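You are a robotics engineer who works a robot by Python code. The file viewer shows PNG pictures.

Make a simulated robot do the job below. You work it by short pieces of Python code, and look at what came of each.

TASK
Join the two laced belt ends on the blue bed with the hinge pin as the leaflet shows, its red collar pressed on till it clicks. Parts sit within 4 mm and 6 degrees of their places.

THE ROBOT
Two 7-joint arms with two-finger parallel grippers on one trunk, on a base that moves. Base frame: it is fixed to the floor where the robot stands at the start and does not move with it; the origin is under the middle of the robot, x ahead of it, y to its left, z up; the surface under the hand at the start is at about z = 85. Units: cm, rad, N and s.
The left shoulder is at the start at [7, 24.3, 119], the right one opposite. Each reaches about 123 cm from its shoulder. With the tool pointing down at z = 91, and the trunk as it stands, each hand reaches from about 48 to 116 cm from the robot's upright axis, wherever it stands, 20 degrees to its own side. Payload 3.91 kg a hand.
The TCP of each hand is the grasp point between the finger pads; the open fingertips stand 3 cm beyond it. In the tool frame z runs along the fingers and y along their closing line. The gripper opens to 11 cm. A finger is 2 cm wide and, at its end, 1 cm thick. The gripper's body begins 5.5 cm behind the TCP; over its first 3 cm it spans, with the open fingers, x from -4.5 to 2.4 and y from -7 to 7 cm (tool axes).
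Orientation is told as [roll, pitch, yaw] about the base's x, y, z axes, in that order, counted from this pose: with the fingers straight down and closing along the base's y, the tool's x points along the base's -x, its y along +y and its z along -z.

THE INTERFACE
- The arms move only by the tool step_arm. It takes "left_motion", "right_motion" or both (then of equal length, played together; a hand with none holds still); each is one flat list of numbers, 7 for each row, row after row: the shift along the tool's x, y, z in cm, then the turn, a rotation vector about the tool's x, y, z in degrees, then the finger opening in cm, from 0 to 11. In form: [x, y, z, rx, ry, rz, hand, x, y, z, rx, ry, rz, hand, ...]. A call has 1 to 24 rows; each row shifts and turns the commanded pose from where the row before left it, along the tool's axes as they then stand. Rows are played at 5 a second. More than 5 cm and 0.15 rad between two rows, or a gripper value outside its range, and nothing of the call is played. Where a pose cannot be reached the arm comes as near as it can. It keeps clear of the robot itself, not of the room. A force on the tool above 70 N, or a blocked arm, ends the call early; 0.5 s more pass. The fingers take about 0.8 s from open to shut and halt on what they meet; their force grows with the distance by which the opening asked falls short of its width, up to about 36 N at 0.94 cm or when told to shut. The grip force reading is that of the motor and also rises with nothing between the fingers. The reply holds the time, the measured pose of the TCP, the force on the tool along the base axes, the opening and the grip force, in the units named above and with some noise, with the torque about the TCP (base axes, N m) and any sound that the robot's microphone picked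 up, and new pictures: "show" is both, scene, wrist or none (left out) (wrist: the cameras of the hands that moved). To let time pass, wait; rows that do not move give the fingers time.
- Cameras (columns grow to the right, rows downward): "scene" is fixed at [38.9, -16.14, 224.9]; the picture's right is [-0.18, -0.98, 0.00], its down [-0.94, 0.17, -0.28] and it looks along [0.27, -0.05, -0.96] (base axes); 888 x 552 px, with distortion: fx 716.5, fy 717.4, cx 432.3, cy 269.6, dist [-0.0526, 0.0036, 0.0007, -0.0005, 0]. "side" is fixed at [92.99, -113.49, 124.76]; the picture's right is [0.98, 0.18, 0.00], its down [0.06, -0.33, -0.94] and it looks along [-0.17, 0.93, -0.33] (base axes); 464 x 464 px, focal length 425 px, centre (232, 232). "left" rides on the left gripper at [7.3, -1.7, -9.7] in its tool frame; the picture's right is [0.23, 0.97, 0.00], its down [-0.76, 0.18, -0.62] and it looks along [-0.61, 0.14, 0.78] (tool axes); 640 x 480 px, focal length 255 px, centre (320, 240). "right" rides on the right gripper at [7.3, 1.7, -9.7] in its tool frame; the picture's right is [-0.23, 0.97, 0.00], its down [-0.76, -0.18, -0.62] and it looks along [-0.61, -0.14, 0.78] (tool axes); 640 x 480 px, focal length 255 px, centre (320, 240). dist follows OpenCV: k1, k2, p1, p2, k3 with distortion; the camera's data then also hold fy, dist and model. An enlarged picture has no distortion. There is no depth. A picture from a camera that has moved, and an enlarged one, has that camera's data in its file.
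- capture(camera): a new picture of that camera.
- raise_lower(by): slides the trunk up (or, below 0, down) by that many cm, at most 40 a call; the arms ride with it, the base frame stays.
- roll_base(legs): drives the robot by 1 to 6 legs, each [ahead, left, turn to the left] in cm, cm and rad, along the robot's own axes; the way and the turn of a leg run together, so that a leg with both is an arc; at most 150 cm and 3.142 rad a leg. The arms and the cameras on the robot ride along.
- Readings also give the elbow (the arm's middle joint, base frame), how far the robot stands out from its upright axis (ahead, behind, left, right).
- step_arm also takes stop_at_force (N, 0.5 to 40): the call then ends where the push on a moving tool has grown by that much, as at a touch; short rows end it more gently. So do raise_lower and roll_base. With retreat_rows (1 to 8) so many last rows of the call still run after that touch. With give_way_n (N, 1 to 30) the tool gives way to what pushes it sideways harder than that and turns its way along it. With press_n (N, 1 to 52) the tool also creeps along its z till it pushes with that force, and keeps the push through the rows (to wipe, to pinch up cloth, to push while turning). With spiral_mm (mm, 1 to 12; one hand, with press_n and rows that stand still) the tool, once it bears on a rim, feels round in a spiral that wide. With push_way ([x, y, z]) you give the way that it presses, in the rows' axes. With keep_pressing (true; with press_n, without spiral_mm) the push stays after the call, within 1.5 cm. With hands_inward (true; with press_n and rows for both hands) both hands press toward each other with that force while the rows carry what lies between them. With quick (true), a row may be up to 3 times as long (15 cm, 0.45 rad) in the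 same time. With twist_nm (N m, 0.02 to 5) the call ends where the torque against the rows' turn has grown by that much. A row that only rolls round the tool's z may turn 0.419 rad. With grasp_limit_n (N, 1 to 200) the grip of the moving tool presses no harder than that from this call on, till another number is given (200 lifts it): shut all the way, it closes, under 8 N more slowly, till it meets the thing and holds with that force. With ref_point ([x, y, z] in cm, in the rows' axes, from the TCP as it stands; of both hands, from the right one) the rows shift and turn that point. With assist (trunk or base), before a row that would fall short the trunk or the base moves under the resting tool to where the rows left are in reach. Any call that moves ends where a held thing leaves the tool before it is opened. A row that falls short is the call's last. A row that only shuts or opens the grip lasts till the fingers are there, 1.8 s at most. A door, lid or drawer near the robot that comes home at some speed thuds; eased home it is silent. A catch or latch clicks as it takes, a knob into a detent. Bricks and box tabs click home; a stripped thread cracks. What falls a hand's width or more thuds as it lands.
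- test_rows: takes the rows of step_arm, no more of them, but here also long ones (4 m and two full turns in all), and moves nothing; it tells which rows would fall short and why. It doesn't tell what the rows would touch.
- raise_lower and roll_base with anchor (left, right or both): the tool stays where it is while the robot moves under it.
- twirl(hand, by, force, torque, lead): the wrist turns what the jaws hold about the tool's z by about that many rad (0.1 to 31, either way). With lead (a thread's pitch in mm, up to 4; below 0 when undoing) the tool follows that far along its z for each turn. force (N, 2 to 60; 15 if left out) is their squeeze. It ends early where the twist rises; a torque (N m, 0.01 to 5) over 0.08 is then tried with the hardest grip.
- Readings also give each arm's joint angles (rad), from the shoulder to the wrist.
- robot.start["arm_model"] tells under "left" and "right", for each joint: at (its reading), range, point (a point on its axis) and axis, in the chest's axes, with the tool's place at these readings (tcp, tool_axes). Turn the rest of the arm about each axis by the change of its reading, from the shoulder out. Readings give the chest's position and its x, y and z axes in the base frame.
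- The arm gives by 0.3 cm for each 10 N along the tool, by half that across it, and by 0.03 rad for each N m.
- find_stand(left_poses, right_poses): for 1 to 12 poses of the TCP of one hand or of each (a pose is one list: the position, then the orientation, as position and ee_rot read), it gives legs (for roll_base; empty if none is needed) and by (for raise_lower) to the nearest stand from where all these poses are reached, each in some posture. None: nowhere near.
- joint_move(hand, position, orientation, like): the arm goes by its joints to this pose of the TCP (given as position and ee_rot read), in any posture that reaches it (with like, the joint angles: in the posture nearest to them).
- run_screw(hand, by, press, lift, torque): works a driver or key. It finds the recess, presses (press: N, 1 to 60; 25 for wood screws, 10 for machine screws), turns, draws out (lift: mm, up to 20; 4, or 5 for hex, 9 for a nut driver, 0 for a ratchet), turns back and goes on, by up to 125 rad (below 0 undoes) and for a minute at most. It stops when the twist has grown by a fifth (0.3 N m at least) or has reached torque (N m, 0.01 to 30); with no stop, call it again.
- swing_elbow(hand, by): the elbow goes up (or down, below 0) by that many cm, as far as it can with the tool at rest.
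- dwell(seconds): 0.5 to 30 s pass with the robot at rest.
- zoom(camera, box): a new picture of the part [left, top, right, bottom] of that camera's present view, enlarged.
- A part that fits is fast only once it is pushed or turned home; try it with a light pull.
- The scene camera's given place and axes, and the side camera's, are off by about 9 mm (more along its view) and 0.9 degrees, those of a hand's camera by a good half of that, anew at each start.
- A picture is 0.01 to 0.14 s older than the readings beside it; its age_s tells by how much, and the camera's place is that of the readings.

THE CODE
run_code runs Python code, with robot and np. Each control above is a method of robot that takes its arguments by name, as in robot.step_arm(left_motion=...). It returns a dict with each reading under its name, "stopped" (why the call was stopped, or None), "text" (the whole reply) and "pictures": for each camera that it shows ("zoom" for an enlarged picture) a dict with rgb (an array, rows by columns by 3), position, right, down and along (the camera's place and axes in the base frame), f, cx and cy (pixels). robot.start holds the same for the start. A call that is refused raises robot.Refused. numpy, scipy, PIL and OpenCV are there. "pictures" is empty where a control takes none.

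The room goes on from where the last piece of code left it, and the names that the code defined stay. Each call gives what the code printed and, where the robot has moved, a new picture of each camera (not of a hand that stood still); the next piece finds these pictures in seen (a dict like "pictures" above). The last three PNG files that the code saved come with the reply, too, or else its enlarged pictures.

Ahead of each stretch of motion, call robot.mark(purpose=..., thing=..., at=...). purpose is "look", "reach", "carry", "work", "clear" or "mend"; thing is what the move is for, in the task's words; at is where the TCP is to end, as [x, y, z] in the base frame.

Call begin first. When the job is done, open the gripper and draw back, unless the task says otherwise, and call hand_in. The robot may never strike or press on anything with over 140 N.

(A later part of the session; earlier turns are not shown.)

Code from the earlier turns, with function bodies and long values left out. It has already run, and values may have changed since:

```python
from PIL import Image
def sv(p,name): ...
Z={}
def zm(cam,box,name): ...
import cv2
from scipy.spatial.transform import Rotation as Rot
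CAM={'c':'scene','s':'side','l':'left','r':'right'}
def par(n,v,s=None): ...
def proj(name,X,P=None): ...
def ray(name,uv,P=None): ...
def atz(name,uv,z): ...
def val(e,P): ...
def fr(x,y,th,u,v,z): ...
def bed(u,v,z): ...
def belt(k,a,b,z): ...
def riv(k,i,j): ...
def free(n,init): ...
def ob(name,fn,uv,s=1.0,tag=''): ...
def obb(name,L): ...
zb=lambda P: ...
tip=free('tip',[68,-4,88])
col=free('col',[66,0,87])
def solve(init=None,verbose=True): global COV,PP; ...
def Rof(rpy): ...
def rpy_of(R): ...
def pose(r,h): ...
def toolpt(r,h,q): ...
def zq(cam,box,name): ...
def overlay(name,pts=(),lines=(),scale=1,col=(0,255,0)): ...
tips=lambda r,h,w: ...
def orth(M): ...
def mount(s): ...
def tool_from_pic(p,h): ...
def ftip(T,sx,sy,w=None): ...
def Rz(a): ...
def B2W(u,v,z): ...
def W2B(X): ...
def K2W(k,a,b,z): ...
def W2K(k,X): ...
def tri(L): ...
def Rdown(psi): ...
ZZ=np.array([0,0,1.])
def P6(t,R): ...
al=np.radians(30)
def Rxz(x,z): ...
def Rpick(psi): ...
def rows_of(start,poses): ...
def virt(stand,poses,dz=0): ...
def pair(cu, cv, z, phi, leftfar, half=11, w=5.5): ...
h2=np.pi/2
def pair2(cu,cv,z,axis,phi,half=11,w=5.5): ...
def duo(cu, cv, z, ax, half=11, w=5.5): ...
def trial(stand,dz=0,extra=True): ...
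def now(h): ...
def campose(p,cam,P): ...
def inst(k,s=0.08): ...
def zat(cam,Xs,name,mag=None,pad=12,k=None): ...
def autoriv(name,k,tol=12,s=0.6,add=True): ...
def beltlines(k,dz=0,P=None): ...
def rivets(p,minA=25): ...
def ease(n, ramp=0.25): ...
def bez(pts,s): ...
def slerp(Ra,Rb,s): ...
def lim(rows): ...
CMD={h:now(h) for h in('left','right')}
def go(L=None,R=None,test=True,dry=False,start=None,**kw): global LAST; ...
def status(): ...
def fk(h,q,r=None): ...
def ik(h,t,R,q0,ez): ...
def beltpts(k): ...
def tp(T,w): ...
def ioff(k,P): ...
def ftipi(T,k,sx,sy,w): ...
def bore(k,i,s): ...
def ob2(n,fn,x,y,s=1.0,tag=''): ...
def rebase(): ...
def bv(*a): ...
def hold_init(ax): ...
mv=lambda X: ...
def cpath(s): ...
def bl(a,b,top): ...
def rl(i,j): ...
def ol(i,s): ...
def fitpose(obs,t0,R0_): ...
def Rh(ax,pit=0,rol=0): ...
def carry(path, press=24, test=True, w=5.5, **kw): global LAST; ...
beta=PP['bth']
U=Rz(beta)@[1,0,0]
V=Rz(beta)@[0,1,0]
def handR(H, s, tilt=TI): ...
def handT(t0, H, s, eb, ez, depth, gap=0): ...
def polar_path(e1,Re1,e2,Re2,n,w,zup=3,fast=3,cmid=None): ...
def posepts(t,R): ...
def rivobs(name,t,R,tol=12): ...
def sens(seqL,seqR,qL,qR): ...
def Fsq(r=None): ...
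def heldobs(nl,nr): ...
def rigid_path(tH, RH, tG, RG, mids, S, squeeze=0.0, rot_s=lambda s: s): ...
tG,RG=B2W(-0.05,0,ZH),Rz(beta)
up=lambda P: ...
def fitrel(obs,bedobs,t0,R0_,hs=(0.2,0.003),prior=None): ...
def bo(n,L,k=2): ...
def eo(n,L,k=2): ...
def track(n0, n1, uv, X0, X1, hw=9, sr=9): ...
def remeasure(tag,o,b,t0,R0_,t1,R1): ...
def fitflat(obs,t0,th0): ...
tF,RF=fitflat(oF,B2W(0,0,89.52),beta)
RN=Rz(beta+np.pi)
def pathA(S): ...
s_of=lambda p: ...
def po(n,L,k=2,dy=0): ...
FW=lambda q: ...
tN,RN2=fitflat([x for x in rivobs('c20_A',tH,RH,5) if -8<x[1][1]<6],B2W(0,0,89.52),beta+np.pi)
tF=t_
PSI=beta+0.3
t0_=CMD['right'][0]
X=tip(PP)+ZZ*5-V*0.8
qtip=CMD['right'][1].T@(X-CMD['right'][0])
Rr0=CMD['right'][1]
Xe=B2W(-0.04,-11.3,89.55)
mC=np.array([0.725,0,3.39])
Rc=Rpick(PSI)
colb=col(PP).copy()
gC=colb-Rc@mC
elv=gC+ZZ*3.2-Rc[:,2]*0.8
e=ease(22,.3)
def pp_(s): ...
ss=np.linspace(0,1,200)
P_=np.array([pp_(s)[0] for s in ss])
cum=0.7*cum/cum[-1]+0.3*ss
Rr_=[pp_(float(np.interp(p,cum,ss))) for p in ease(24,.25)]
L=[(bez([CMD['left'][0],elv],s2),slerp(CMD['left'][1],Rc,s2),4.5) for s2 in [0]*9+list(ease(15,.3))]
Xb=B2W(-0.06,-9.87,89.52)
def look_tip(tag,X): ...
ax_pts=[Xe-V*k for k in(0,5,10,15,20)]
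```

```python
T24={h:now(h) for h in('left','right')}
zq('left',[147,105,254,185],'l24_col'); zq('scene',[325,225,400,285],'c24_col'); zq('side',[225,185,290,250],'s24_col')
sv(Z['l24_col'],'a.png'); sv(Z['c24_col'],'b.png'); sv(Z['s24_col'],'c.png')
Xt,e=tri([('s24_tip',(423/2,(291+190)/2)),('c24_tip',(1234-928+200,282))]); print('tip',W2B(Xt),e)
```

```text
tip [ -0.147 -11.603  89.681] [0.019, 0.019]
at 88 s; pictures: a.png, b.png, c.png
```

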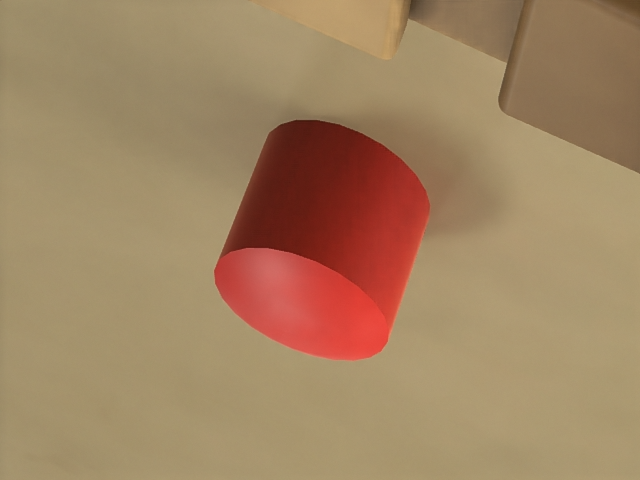

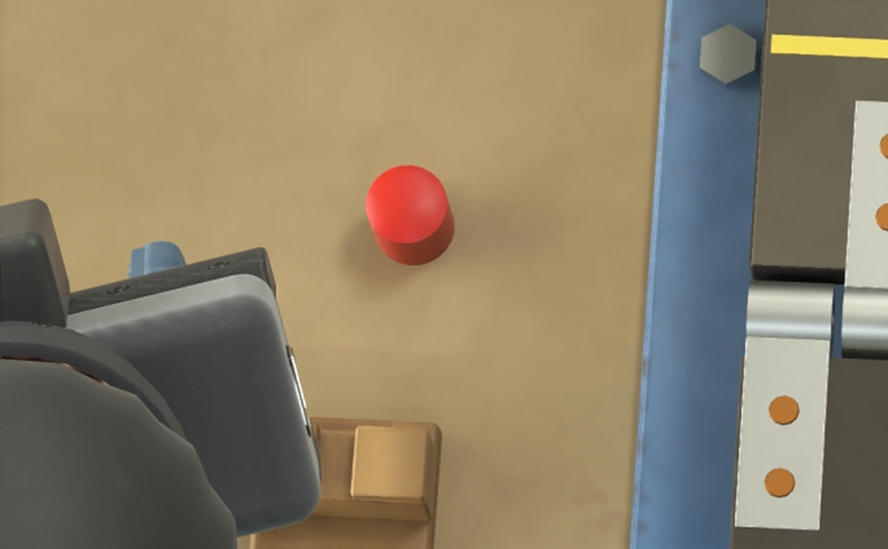

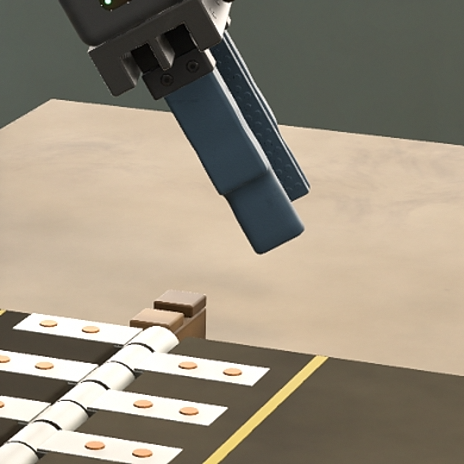

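```python
from scipy.ndimage import map_coordinates, gaussian_filter
def pin_plane(name,A,B,ts,rad=0.275):
    im=gaussian_filter(Z[name]['rgb'].astype(float),(0.6,0.6,0)); pts=[]; wd=[]
    a,b=proj(name,A),proj(name,B); d=(b-a)/np.linalg.norm(b-a); n=np.array([-d[1],d[0]]); t,_=ray(name,a)
    for s in ts:
        X=A+(B-A)*s; c=proj(name,X); Rm=campose(Z[name],CAM[name[0]],PP)[1]; rp=rad*Z[name]['f']/((X-t)@Rm[:,2]); k=np.arange(-3*rp,3*rp,0.1)
        pr=np.mean([[map_coordinates(im[...,ch],[c[1]+k*n[1]+j*d[1]-.5,c[0]+k*n[0]+j*d[0]-.5],order=1) for ch in range(3)] for j in range(-4,5)],0)
        sat=(pr[0]-pr[2])/(pr[0]+pr[2]); th=(np.median(sat[:20])+sat.min())/2; idx=np.where(sat<th)[0]
        pts.append(c+n*(k[idx[0]]+k[idx[-1]])/2); wd.append((k[idx[-1]]-k[idx[0]])/rp*rad)
    D=np.array([ray(name,p)[1] for p in pts]); nn=np.linalg.svd(D)[2][-1]; print(name,'width',np.round(wd,2)); return t,nn
def pin_line(sn,cn,A,B,ts1,ts2):
    (t1,n1),(t2,n2)=pin_plane(sn,A,B,ts1),pin_plane(cn,A,B,ts2)
    return lambda v: np.linalg.solve(np.array([n1,n2,V]),[n1@t1,n2@t2,V@B2W(0,v,0)])
ln=pin_line('s24_pin','c24_pin',Xt,Xt-V*20,np.linspace(.5,.9,7),np.linspace(.1,.98,9))
print(W2B(ln(-11.6)),W2B(ln(-26)),W2B(ln(-33.6)))
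zq('scene',[385,225,505,300],'c24_k')
tN,RN2=fitflat(rivobs('c24_k',tN,RN2,8),B2W(0,0,89.52),beta+np.pi); print(W2B(tN),np.degrees(Rot.from_matrix(RN.T@RN2).as_rotvec()))
tF,RF=fitflat(rivobs('c24_k',tF,RF,8),B2W(0,0,89.52),beta); print(W2B(tF),np.degrees(Rot.from_matrix(RG.T@RF).as_rotvec()))
Xc,e=tri([('c24_col',(407,204)),('l24_col',(301,303))]); print('collar',W2B(Xc),e,W2B(atz('c24_col',(407,204),86.8)),W2B(atz('l24_col',(301,303),86.8)))
```

```text
s24_pin width [1.07 0.51 0.51 0.5  0.48 0.47 0.97]
c24_pin width [0.47 0.44 0.43 0.44 0.44 0.45 0.46 0.48 0.46]
[ -0.146 -11.6    89.716] [ -0.195 -26.     89.826] [ -0.221 -33.6    89.883]
rms 0.46517860493133867
[-0.014  0.006 89.52 ] [0.    0.    0.149]
rms 0.503977186292148
[-0.059 -0.023 89.52 ] [ 0.     0.    -0.004]
collar [ 3.019 17.748 86.541] [0.087, 0.087] [ 2.966 17.801 86.8  ] [ 2.574 17.711 86.8  ]
at 88 s; pictures: 331_zoom.png
```

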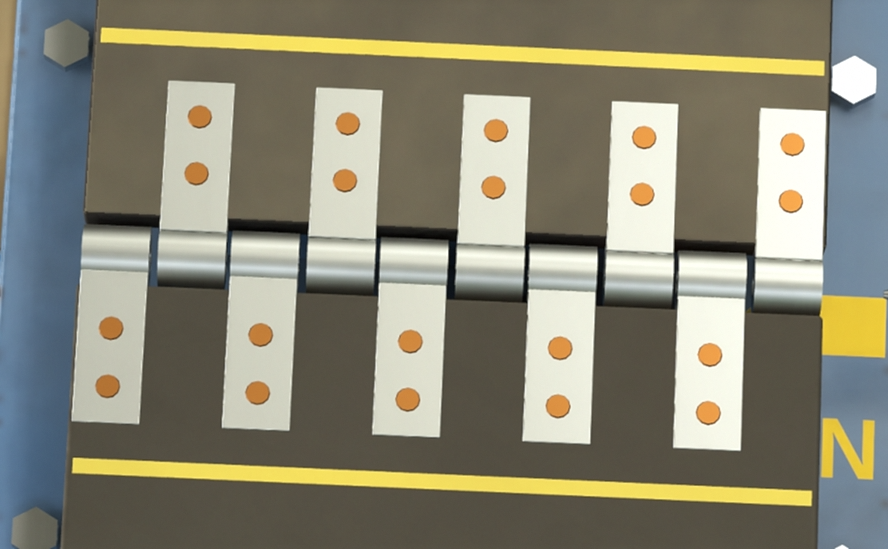

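```python
ln=pin_line('s24_pin','c24_pin',Xt,Xt-V*20,np.linspace(.56,.84,9),np.linspace(.1,.98,9))
Xm=ln(-25.6); print(W2B(ln(-11.6)),W2B(Xm))
dpin=(Xt-Xm)/np.linalg.norm(Xt-Xm); print(Rz(-beta)@dpin)
rv=np.cross(dpin,V)*0.8; print('turn',Rz(-beta)@rv)
qt=CMD['right'][1].T@(Xt-CMD['right'][0]); Rn=Rot.from_rotvec(rv).as_matrix()@CMD['right'][1]
Xg=B2W(-0.04,-10.25,89.54)
robot.mark(purpose='work',thing='hinge pin',at=[float(x) for x in B2W(0,-11.05,90.7)])
P_=[]
for s in ease(4,.4):
    R=slerp(CMD['right'][1],Rn,s); P_.append((Xt+(Xg-Xt)*s-R@qt,R,0))
r=go(None,P_)
look_tip('25_tip',Xg)
```

```text
s24_pin width [0.52 0.5  0.51 0.52 0.5  0.49 0.48 0.48 0.46]
c24_pin width [0.47 0.44 0.43 0.44 0.44 0.45 0.46 0.48 0.46]
[ -0.132 -11.6    89.668] [ -0.171 -25.6    89.744]
[ 0.002  1.    -0.005]
turn [ 0.004 -0.     0.001]
{'right_motion': (4, (np.float64(0.47), np.float64(0.001)))}
time_s: 89.1
left_position: [78.72, -0.69, 92.31]
left_ee_rot: [0.0, -0.521, 0.075]
left_wrist_force: [-1.1, -0.5, -0.4]
left_moment: [-0.02, -0.01, 0.01]
left_width: 4.43
left_gripper_force: 0.0
left_joint angles: [1.058, 1.581, -1.314, 2.447, 0.857, -1.236, 1.319]
left_elbow: [43.4, 40.99, 118.22]
right_position: [68.0, -57.69, 90.49]
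right_ee_rot: [0.003, -0.007, 1.347]
right_wrist_force: [-0.4, -0.3, -1.3]
right_moment: [-0.05, 0.0, -0.02]
right_width: 1.66
right_gripper_force: 35.4
right_joint angles: [1.417, 0.826, -1.602, 2.26, 1.395, -1.517, -0.138]
right_elbow: [46.28, -103.41, 112.65]
right joints allow a turn about the tool's z of: [3.142, -2.793]
trunk travel left (down, up): [-63.5, 30.5]
robot x, y, heading: [15.69, -32.83, -0.229]
stands out: [62.3, 27.0, 87.0, 69.2]
chest position: [16.68, -32.89, 118.9]
chest axes: [[0.9734, -0.2291, -0.0067], [0.2291, 0.9734, -0.0019], [0.007, 0.0003, 1.0]]
left bed-frame [-2.489 24.69  92.32 ] meas-cmd [ 0.134 -0.135  0.049] rot err [ 0.     0.002 -0.006] F [-0.963 -0.73  -0.4  ]
right bed-frame [  0.015 -33.261  90.685] meas-cmd [ 0.004 -0.305  0.393] rot err [ 0.001 -0.     0.002] F [-0.324 -0.381 -1.3  ]
at 89 s; pictures: scene, right, side, a.png
```

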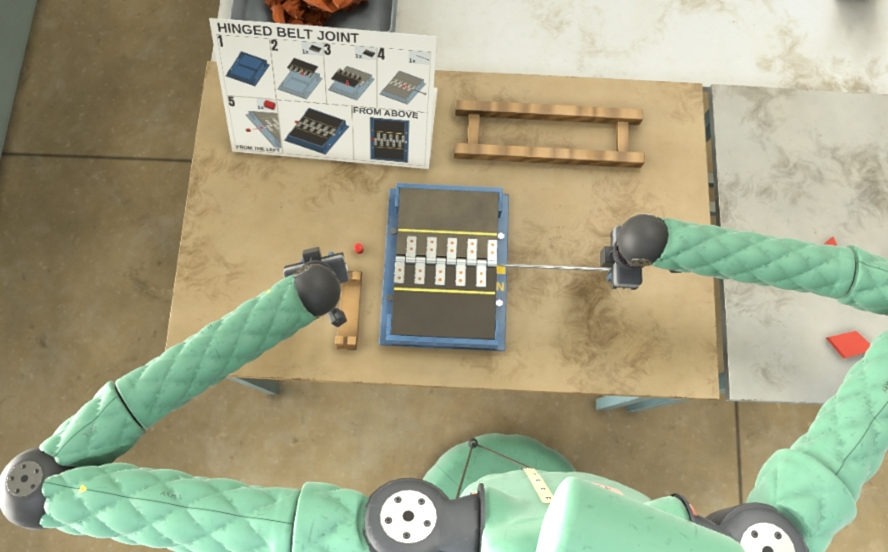

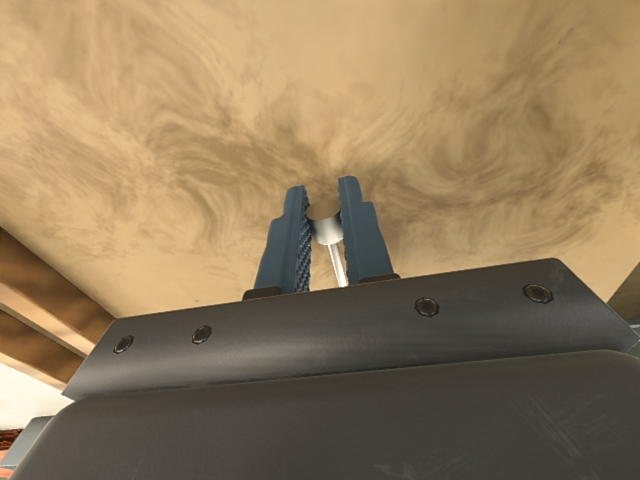

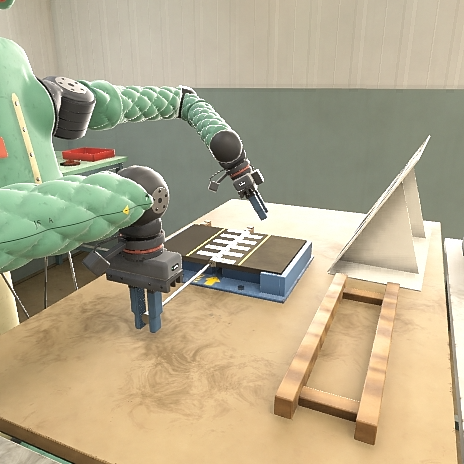

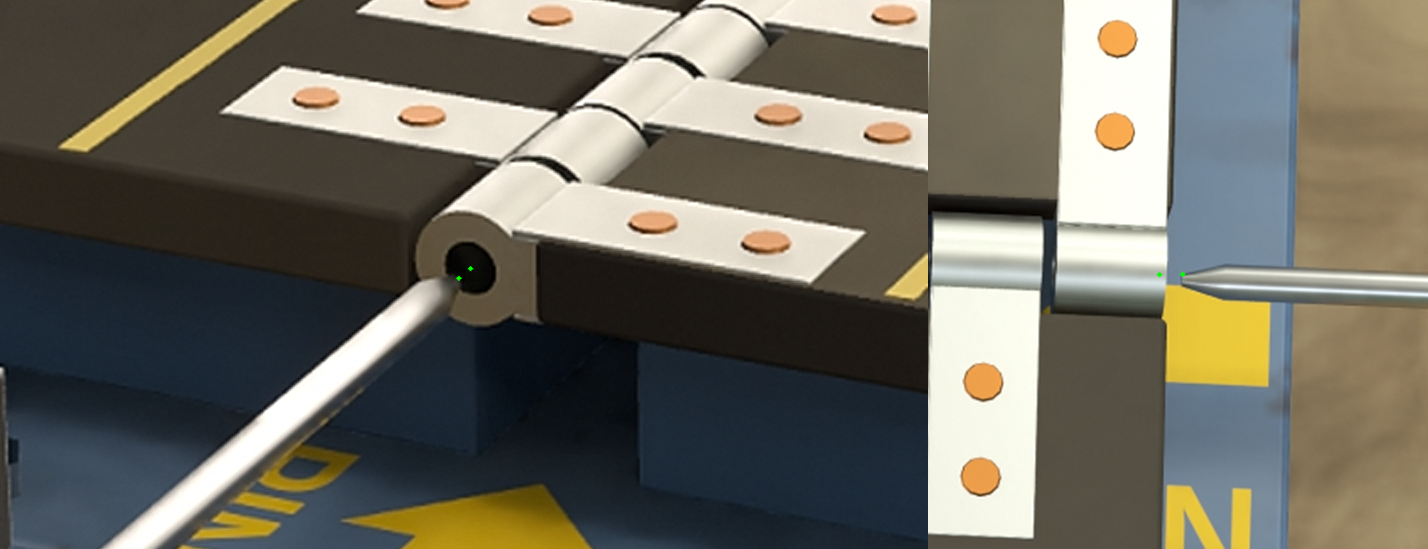

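```python
t0_=CMD['right'][0]+U*0.06; Rn=CMD['right'][1]
ds=[0.2,0.6,1.2]+list(np.linspace(2.2,21.2,19))+[21.7]
r=go(None,[(t0_+V*d,Rn,0) for d in ds],stop_at_force=10)
zq('scene',[360,225,520,310],'c26_k'); sv(Z['c26_k'],'a.png'); zq('right',[240,150,427,290],'r26'); sv(Z['r26'],'b.png')
```

```text
{'right_motion': (23, (np.float64(1.06), np.float64(0.0)))}
time_s: 94.6
left_position: [78.69, -0.67, 92.34]
left_ee_rot: [0.0, -0.521, 0.075]
left_wrist_force: [-0.1, 0.5, -0.5]
left_moment: [0.03, -0.05, -0.04]
left_width: 4.43
left_gripper_force: 0.1
left_joint angles: [1.058, 1.58, -1.314, 2.449, 0.855, -1.239, 1.323]
left_elbow: [43.68, 41.08, 118.62]
right_position: [70.65, -46.73, 90.45]
right_ee_rot: [0.004, -0.007, 1.347]
right_wrist_force: [0.0, 2.4, 0.1]
right_moment: [-0.06, 0.02, -0.01]
right_width: 1.66
right_gripper_force: 35.7
right_joint angles: [1.407, 0.593, -1.593, 2.182, 1.391, -1.545, 0.014]
right_elbow: [55.65, -95.02, 111.55]
right joints allow a turn about the tool's z of: [3.142, -2.967]
trunk travel left (down, up): [-63.5, 30.5]
robot x, y, heading: [15.61, -32.79, -0.233]
stands out: [64.0, 27.0, 87.1, 58.7]
chest position: [16.56, -32.84, 118.91]
chest axes: [[0.9735, -0.2287, -0.0068], [0.2287, 0.9735, -0.0028], [0.0073, 0.0012, 1.0]]
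stopped in row 14 (right hand): the force on the tool changed by as much as was asked; the commanded pose now lies on the row's line, as far along as the tool got
left bed-frame [-2.52  24.697 92.344] meas-cmd [ 0.103 -0.128  0.073] rot err [ 0.001  0.002 -0.006] F [-0.208  0.466 -0.5  ]
right bed-frame [ -0.031 -22.021  90.332] meas-cmd [-0.041 10.935  0.04 ] rot err [0.002 0.    0.002] F [-0.529  2.341  0.1  ]
at 95 s; pictures: scene, right, side, a.png, b.png
```

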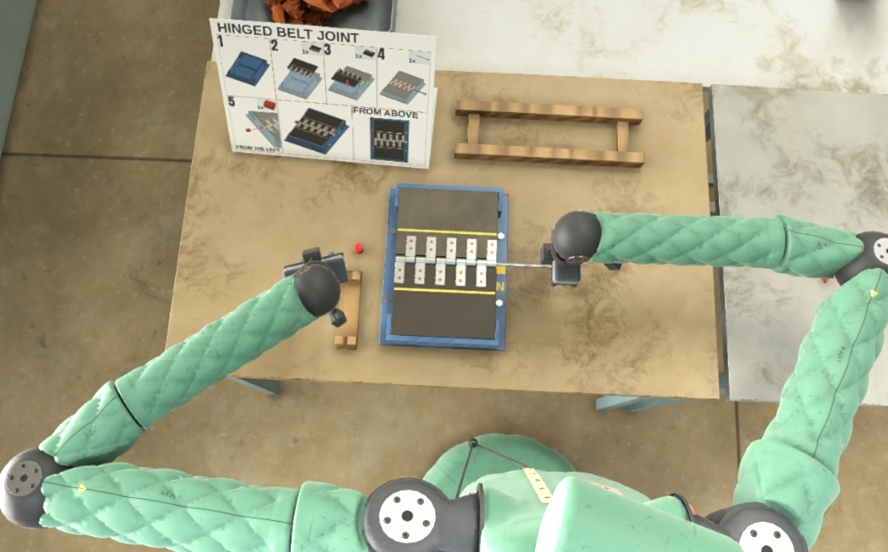

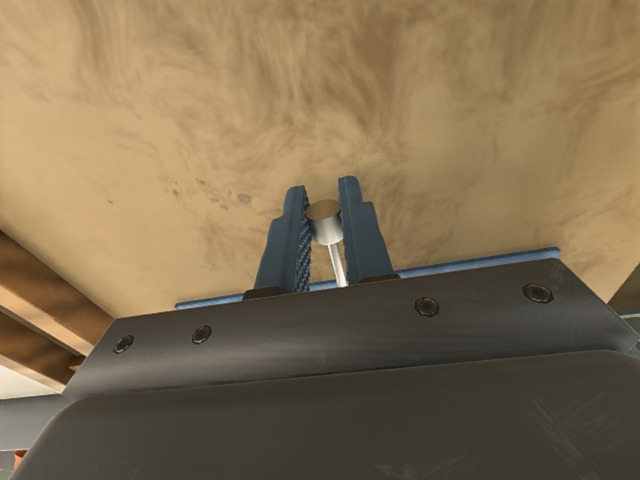

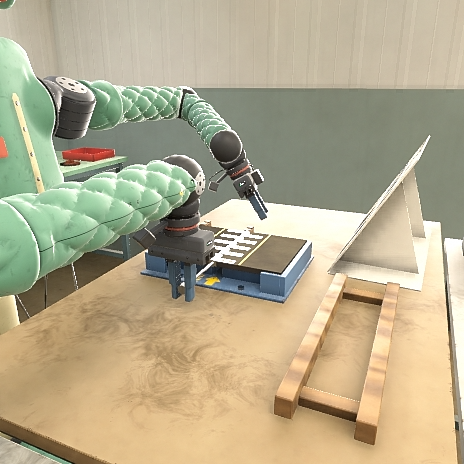

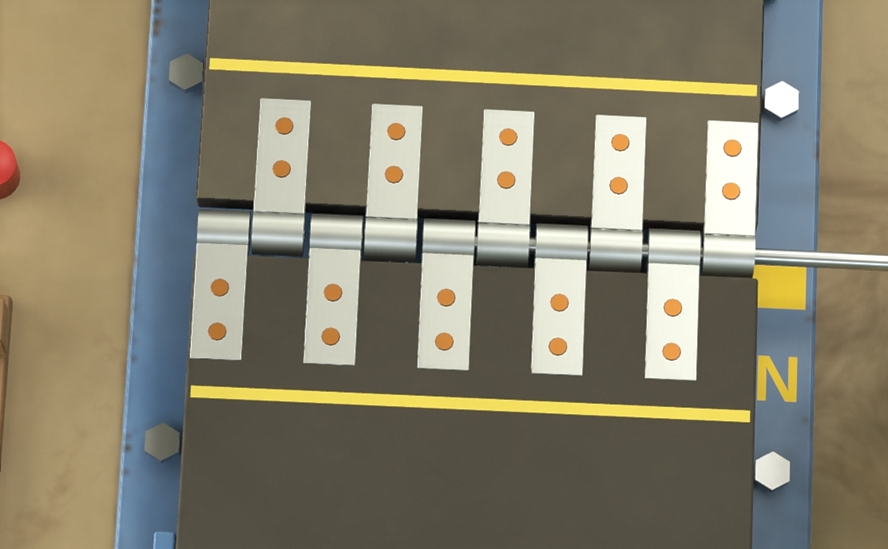

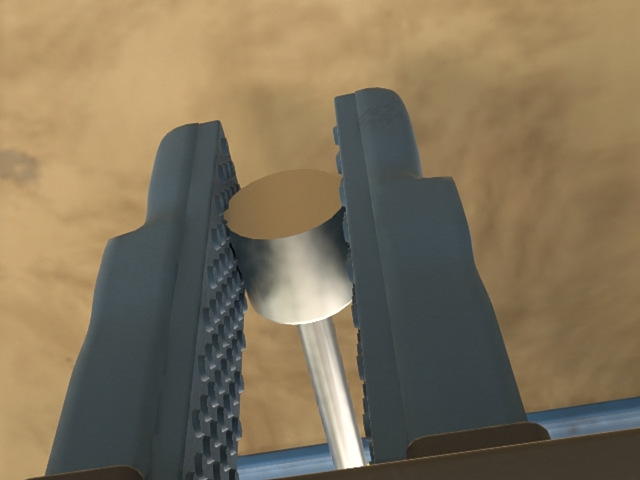

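```python
A_,B_=B2W(-0.04,-10,89.52),B2W(-0.04,-20,89.52)
zat('side',[A_,B_,A_+V*8],'s26_pin',pad=6); zat('scene',[A_,B_],'c26_pin',pad=8)
pts=[A_-V*k for k in(0,2,4,6,8,10)]
Image.fromarray(overlay('s26_pin',pts+posepts(tF,RF)+posepts(tN,RN2),scale=2)).save('a.png'); Image.fromarray(overlay('c26_pin',pts)).save('b.png')
tN,RN2=fitflat(rivobs('c26_k',tN,RN2,8),B2W(0,0,89.52),beta+np.pi); print(W2B(tN),np.degrees(Rot.from_matrix(RN.T@RN2).as_rotvec()))
tF,RF=fitflat(rivobs('c26_k',tF,RF,8),B2W(0,0,89.52),beta); print(W2B(tF),np.degrees(Rot.from_matrix(RG.T@RF).as_rotvec()))
sv(zq('scene',[415,245,485,288],'c26_kk'),'c.png')
```

```text
rms 0.31805913063126107
[-0.02   0.007 89.52 ] [0.    0.    0.155]
rms 0.354167020943418
[-0.031  0.092 89.52 ] [ 0.    0.   -0.18]
at 95 s; pictures: a.png, b.png, c.png
```

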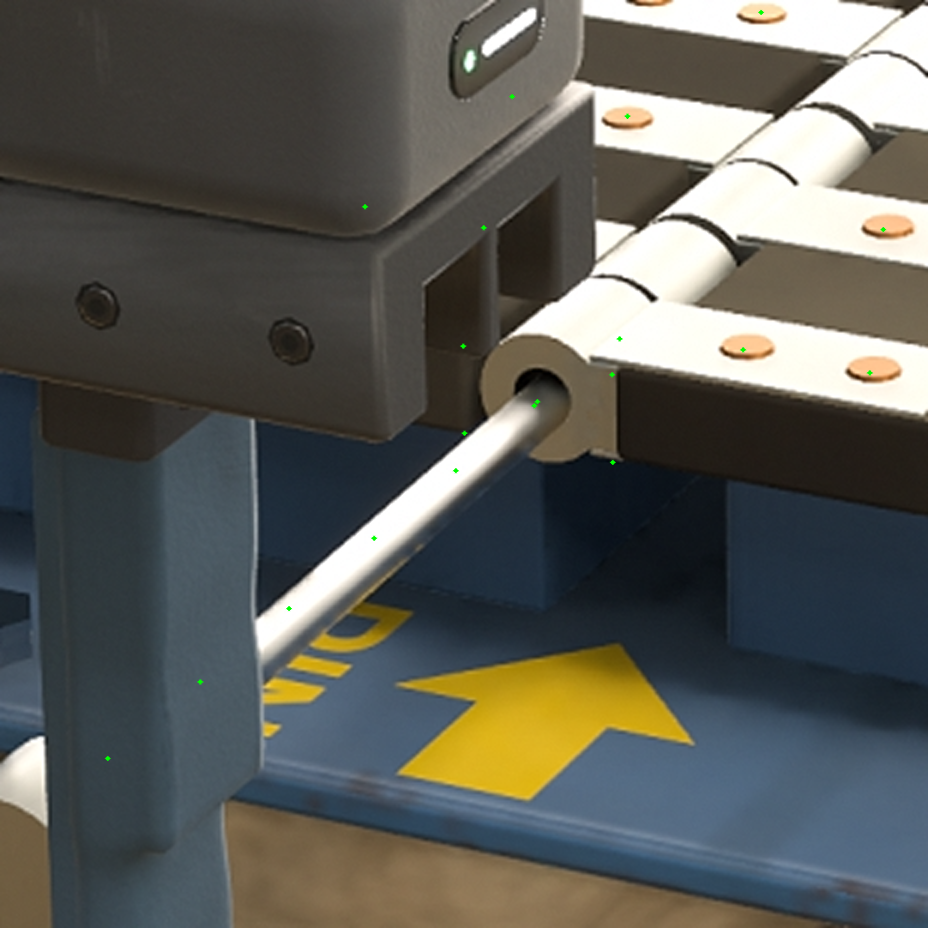

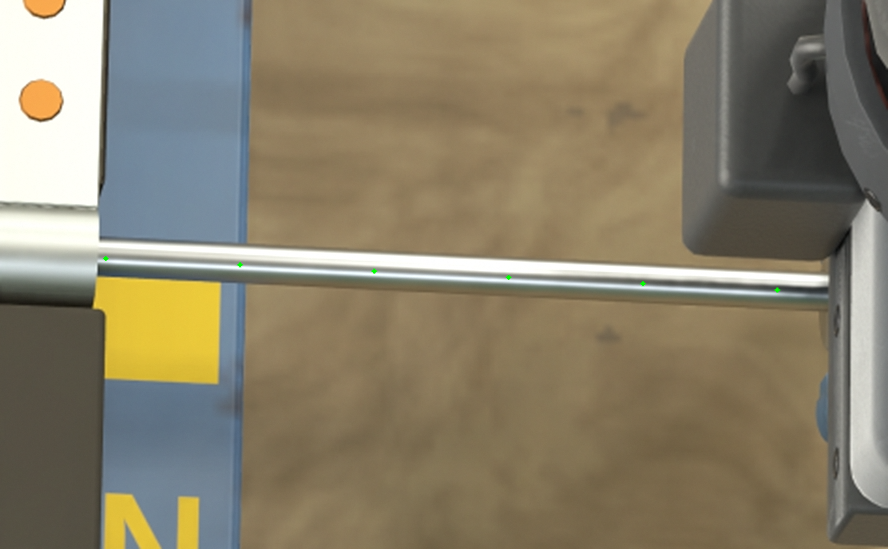

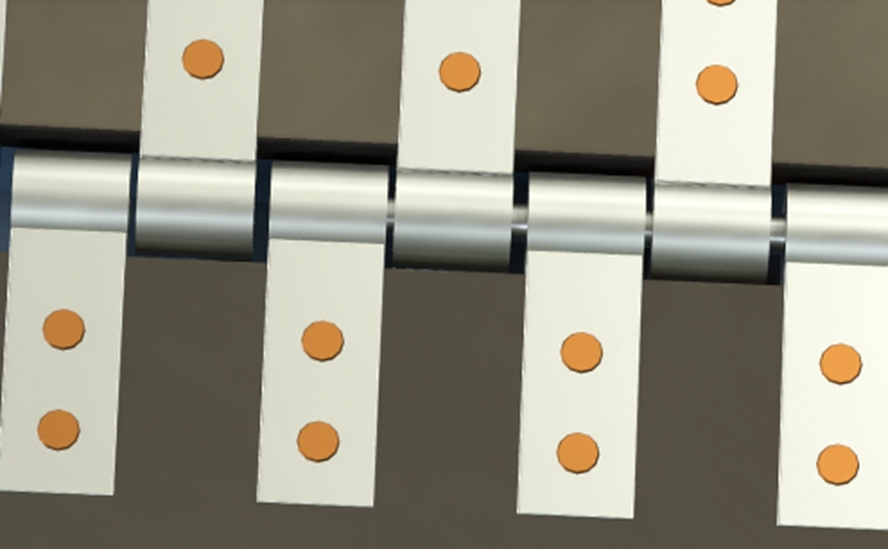

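```python
CMD['right']=(t0_+V*11.24,Rn); t1_=CMD['right'][0]
r=go(None,[(t1_+V*d,Rn,0) for d in np.linspace(0.3,7.2,24)],stop_at_force=20)
zq('scene',[360,225,520,310],'c27_k'); sv(Z['c27_k'],'a.png')
```

```text
{'right_motion': (24, (np.float64(0.3), np.float64(0.0)))}
time_s: 99.8
left_position: [78.71, -0.7, 92.32]
left_ee_rot: [0.0, -0.521, 0.074]
left_wrist_force: [-0.2, 0.0, 0.6]
left_moment: [0.0, -0.01, -0.01]
left_width: 4.43
left_gripper_force: 0.1
left_joint angles: [1.058, 1.58, -1.314, 2.447, 0.855, -1.237, 1.321]
left_elbow: [43.5, 40.84, 118.45]
right_position: [72.25, -39.98, 90.52]
right_ee_rot: [0.004, -0.002, 1.346]
right_wrist_force: [-5.4, -6.1, 4.3]
right_moment: [-0.11, 0.06, 0.09]
right_width: 1.66
right_gripper_force: 36.3
right_joint angles: [1.401, 0.447, -1.583, 2.105, 1.395, -1.569, 0.079]
right_elbow: [60.8, -89.05, 110.59]
right joints allow a turn about the tool's z of: [2.967, -2.967]
trunk travel left (down, up): [-63.5, 30.5]
robot x, y, heading: [15.61, -32.81, -0.233]
stands out: [66.0, 27.0, 87.1, 51.2]
chest position: [16.52, -32.86, 118.91]
chest axes: [[0.9734, -0.2291, -0.0065], [0.2291, 0.9734, -0.0027], [0.007, 0.0012, 1.0]]
left bed-frame [-2.496 24.677 92.331] meas-cmd [ 0.128 -0.148  0.059] rot err [ 0.     0.002 -0.006] F [-0.195 -0.044  0.6  ]
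right bed-frame [  0.137 -15.095  90.633] meas-cmd [ 0.067 -0.579  0.342] rot err [-0.003  0.002  0.003] F [-3.924 -7.139  4.3  ]
at 100 s; pictures: scene, right, side, a.png
```

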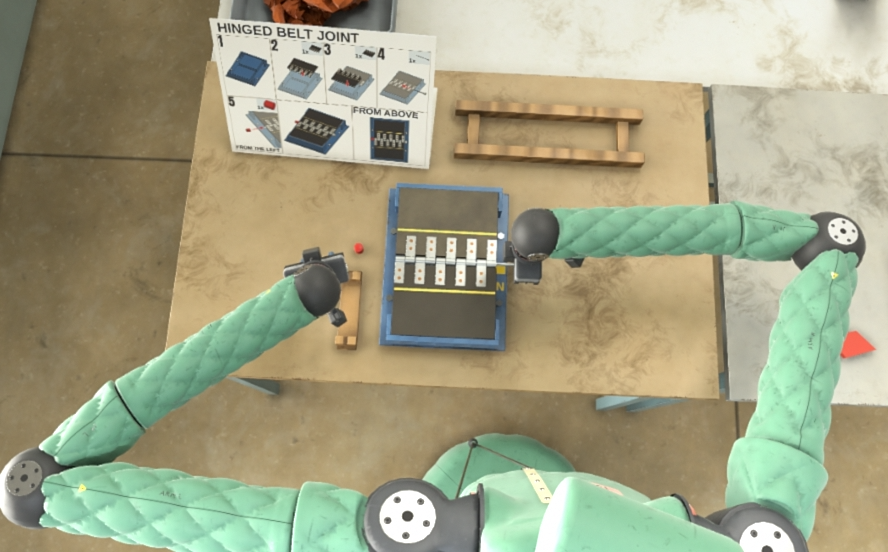

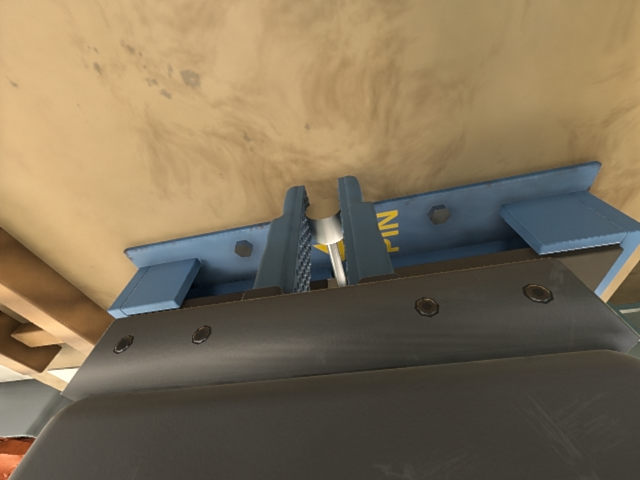

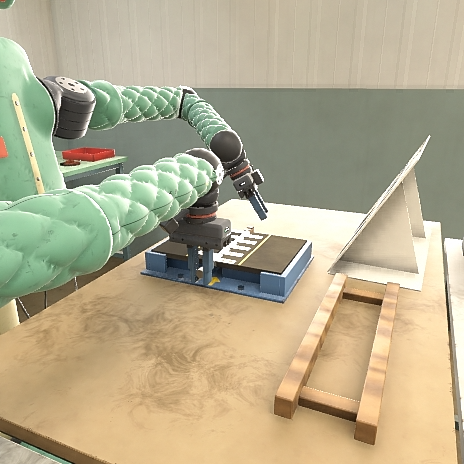

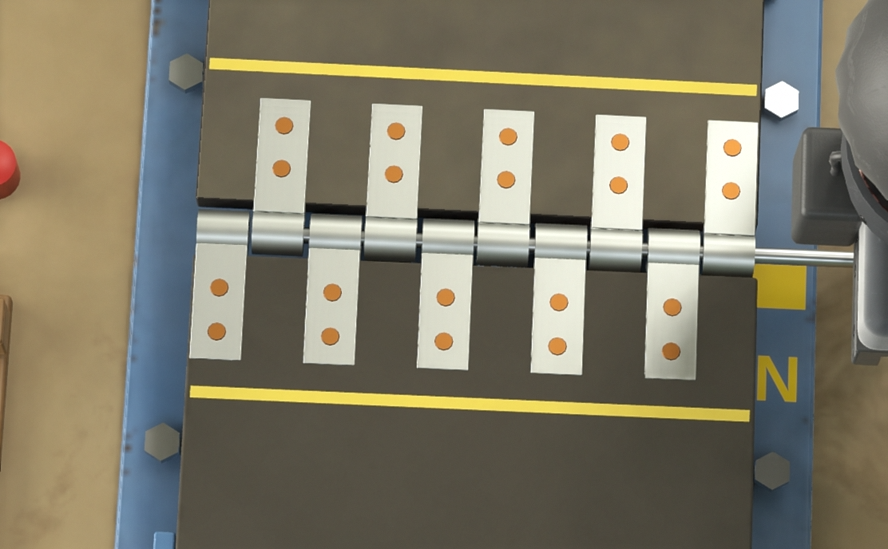

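```python
t1_=CMD['right'][0]
r=go(None,[(t1_+V*d+bv(-0.1,0,0.15)*min(1,d/0.6),Rn,0) for d in list(np.linspace(0.3,3.9,12))+[4.1,4.25]],stop_at_force=20)
zq('scene',[350,225,520,310],'c28_k'); sv(Z['c28_k'],'a.png'); zq('right',[240,160,427,300],'r28'); sv(Z['r28'],'b.png'); zat('side',[B2W(0,-11,89.5)],'s28',mag=7); sv(Z['s28'],'c.png')
```

```text
{'right_motion': (14, (np.float64(0.34), np.float64(0.0)))}
time_s: 102.9
left_position: [78.63, -0.78, 92.53]
left_ee_rot: [0.001, -0.521, 0.074]
left_wrist_force: [-0.6, 0.2, -0.6]
left_moment: [0.01, -0.02, -0.03]
left_width: 4.43
left_gripper_force: 0.1
left_joint angles: [1.058, 1.58, -1.314, 2.449, 0.855, -1.237, 1.323]
left_elbow: [43.5, 40.84, 118.45]
right_position: [73.1, -35.99, 90.61]
right_ee_rot: [0.005, 0.001, 1.348]
right_wrist_force: [-6.7, -12.0, 0.8]
right_moment: [-0.14, 0.02, 0.0]
right_width: 1.66
right_gripper_force: 36.2
right_joint angles: [1.405, 0.367, -1.587, 2.056, 1.396, -1.574, 0.112]
right_elbow: [63.38, -85.29, 110.26]
right joints allow a turn about the tool's z of: [2.967, -3.142]
trunk travel left (down, up): [-63.5, 30.5]
robot x, y, heading: [15.61, -32.81, -0.234]
stands out: [66.8, 27.0, 87.0, 46.8]
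chest position: [16.69, -32.85, 118.96]
chest axes: [[0.9733, -0.2295, -0.0069], [0.2295, 0.9733, -0.0023], [0.0072, 0.0007, 1.0]]
left bed-frame [-2.444 24.59  92.476] meas-cmd [ 0.18  -0.235  0.205] rot err [ 0.001  0.001 -0.004] F [-0.629  0.063 -0.6  ]
right bed-frame [  0.095 -10.934  90.585] meas-cmd [ 0.125 -0.668  0.144] rot err [-0.005  0.001 -0.002] F [ -3.893 -13.181   0.8  ]
at 103 s; pictures: scene, right, side, a.png, b.png, c.png
```

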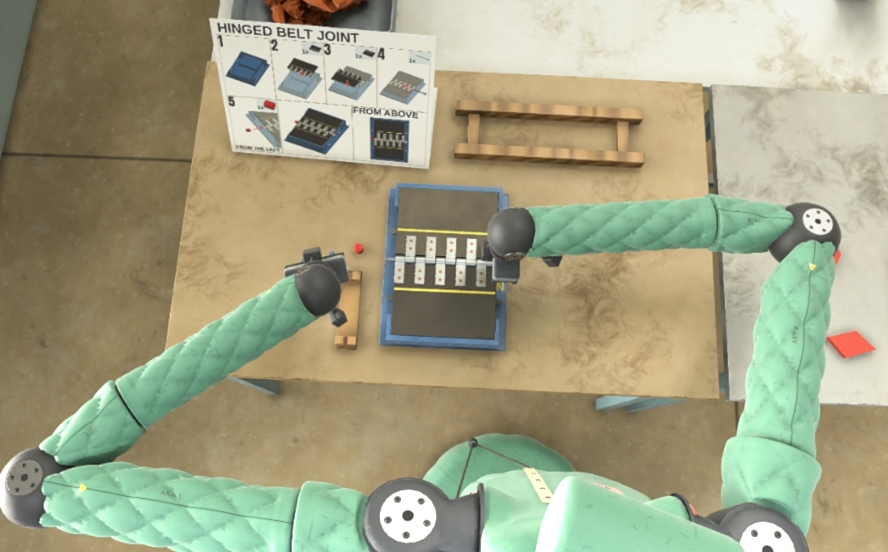

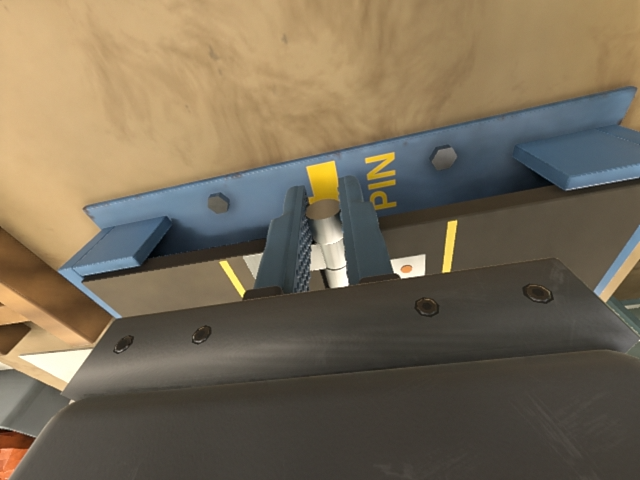

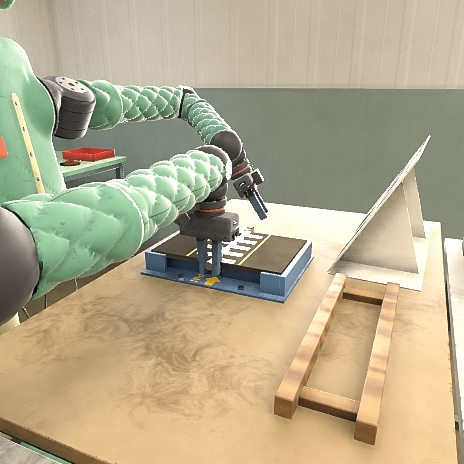

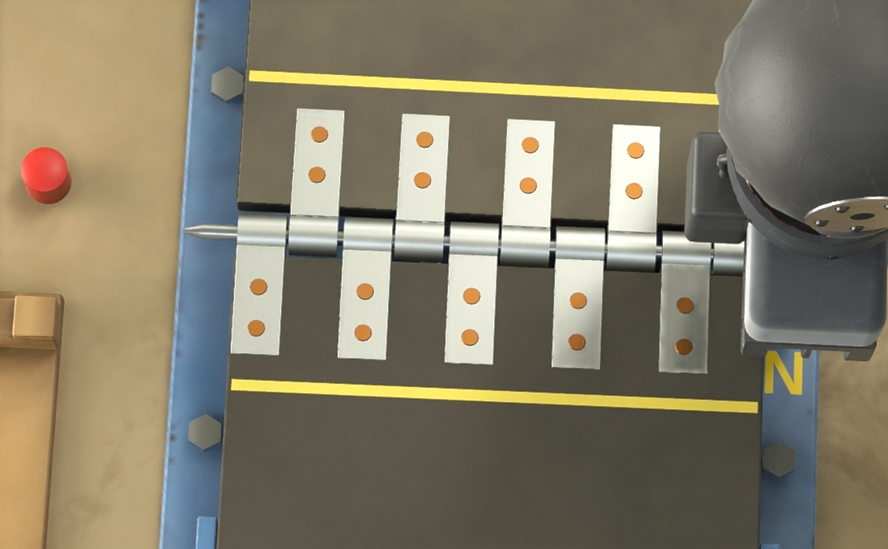

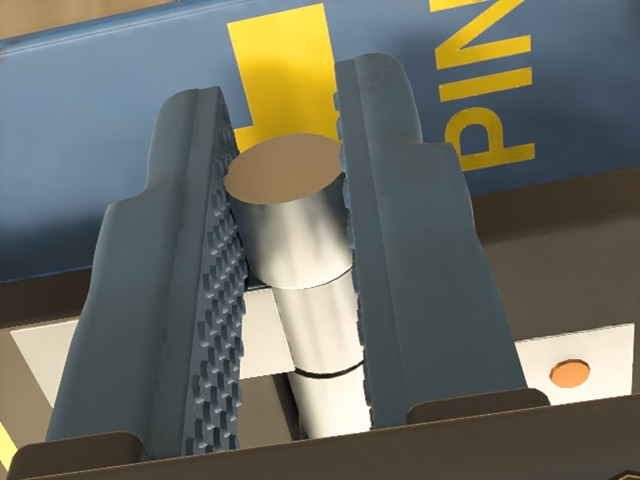

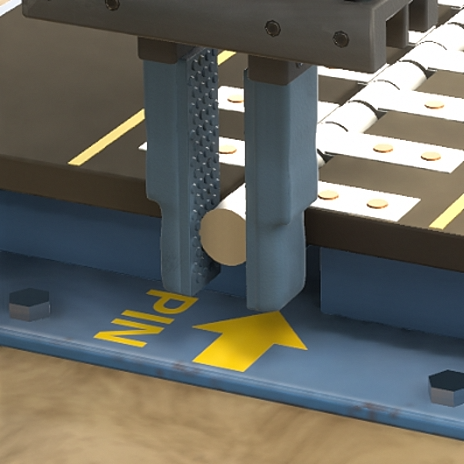

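```python
zq('scene',[325,225,400,285],'c28_col')
def redtop(name):
    im=Z[name]['rgb'].astype(int); m=(im[...,0]>185)&(im[...,0]-im[...,1]>90); n,l,st,c=cv2.connectedComponentsWithStats(m.astype(np.uint8)); i=1+st[1:,4].argmax(); return c[i]+.5
print(redtop('c28_col'),redtop('c24_col'))
Xc=atz('c28_col',(407,204),86.82); print(W2B(Xc))
PSI=beta-0.1; Rc=Rpick(PSI); colb=Xc.copy(); colb[2]=85.08; gC=colb-Rc@mC
robot.mark(purpose='reach',thing='red collar',at=[float(x) for x in gC])
elv=gC+ZZ*2.6-Rc[:,2]*0.4-bv(0.33,-0.15,0.15)
r=go([(bez([CMD['left'][0],elv+ZZ*1.5,elv],s),slerp(CMD['left'][1],Rc,s),4.5) for s in ease(9,.35)],None)
T29=now('left'); circ=lambda c:[c+0.9*np.array([np.cos(a),np.sin(a),0]) for a in np.arange(8)*np.pi/4]
zq('left',[225,85,412,225],'l29_col'); zat('side',[T29[0]],'s29',mag=7)
Image.fromarray(overlay('l29_col',circ(Xc)+circ(colb)+[Xc]+tp(T29,4.43),scale=2)).save('a.png'); Image.fromarray(overlay('s29',tp(T29,4.43),scale=2)).save('b.png')
```

```text
[405.135 205.091] [405.327 205.136]
[ 2.96  17.799 86.82 ]
{'left_motion': (9, (np.float64(1.73), np.float64(0.059)))}
time_s: 105.8
left_position: [81.04, -8.12, 91.2]
left_ee_rot: [0.002, -0.518, -0.327]
left_wrist_force: [-0.3, -0.3, 0.5]
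left_moment: [0.0, -0.01, -0.01]
left_width: 4.43
left_gripper_force: 0.0
left_joint angles: [1.047, 1.461, -1.295, 2.396, 0.918, -1.122, 0.974]
left_elbow: [48.81, 39.1, 115.19]
right_position: [73.11, -35.99, 90.61]
right_ee_rot: [0.007, 0.0, 1.347]
right_wrist_force: [-7.1, -15.9, 3.0]
right_moment: [-0.1, 0.06, 0.0]
right_width: 1.66
right_gripper_force: 35.9
right_joint angles: [1.405, 0.365, -1.587, 2.054, 1.398, -1.574, 0.112]
right_elbow: [63.38, -85.29, 110.26]
left joints allow a turn about the tool's z of: [4.014, -1.92]
trunk travel left (down, up): [-63.5, 30.5]
robot x, y, heading: [15.61, -32.8, -0.233]
stands out: [66.9, 27.0, 86.3, 46.8]
chest position: [16.57, -32.83, 118.96]
chest axes: [[0.9734, -0.2291, -0.0071], [0.2291, 0.9734, -0.0018], [0.0073, 0.0001, 1.0]]
left bed-frame [ 1.43  18.082 91.013] meas-cmd [ 0.061  0.007 -0.162] rot err [ 0.002  0.005 -0.002] F [-0.227 -0.359  0.5  ]
right bed-frame [  0.044 -11.047  90.688] meas-cmd [ 0.074 -0.781  0.247] rot err [-0.005  0.002  0.002] F [ -3.424 -17.073   3.   ]
at 106 s; pictures: scene, left, side, a.png, b.png
```

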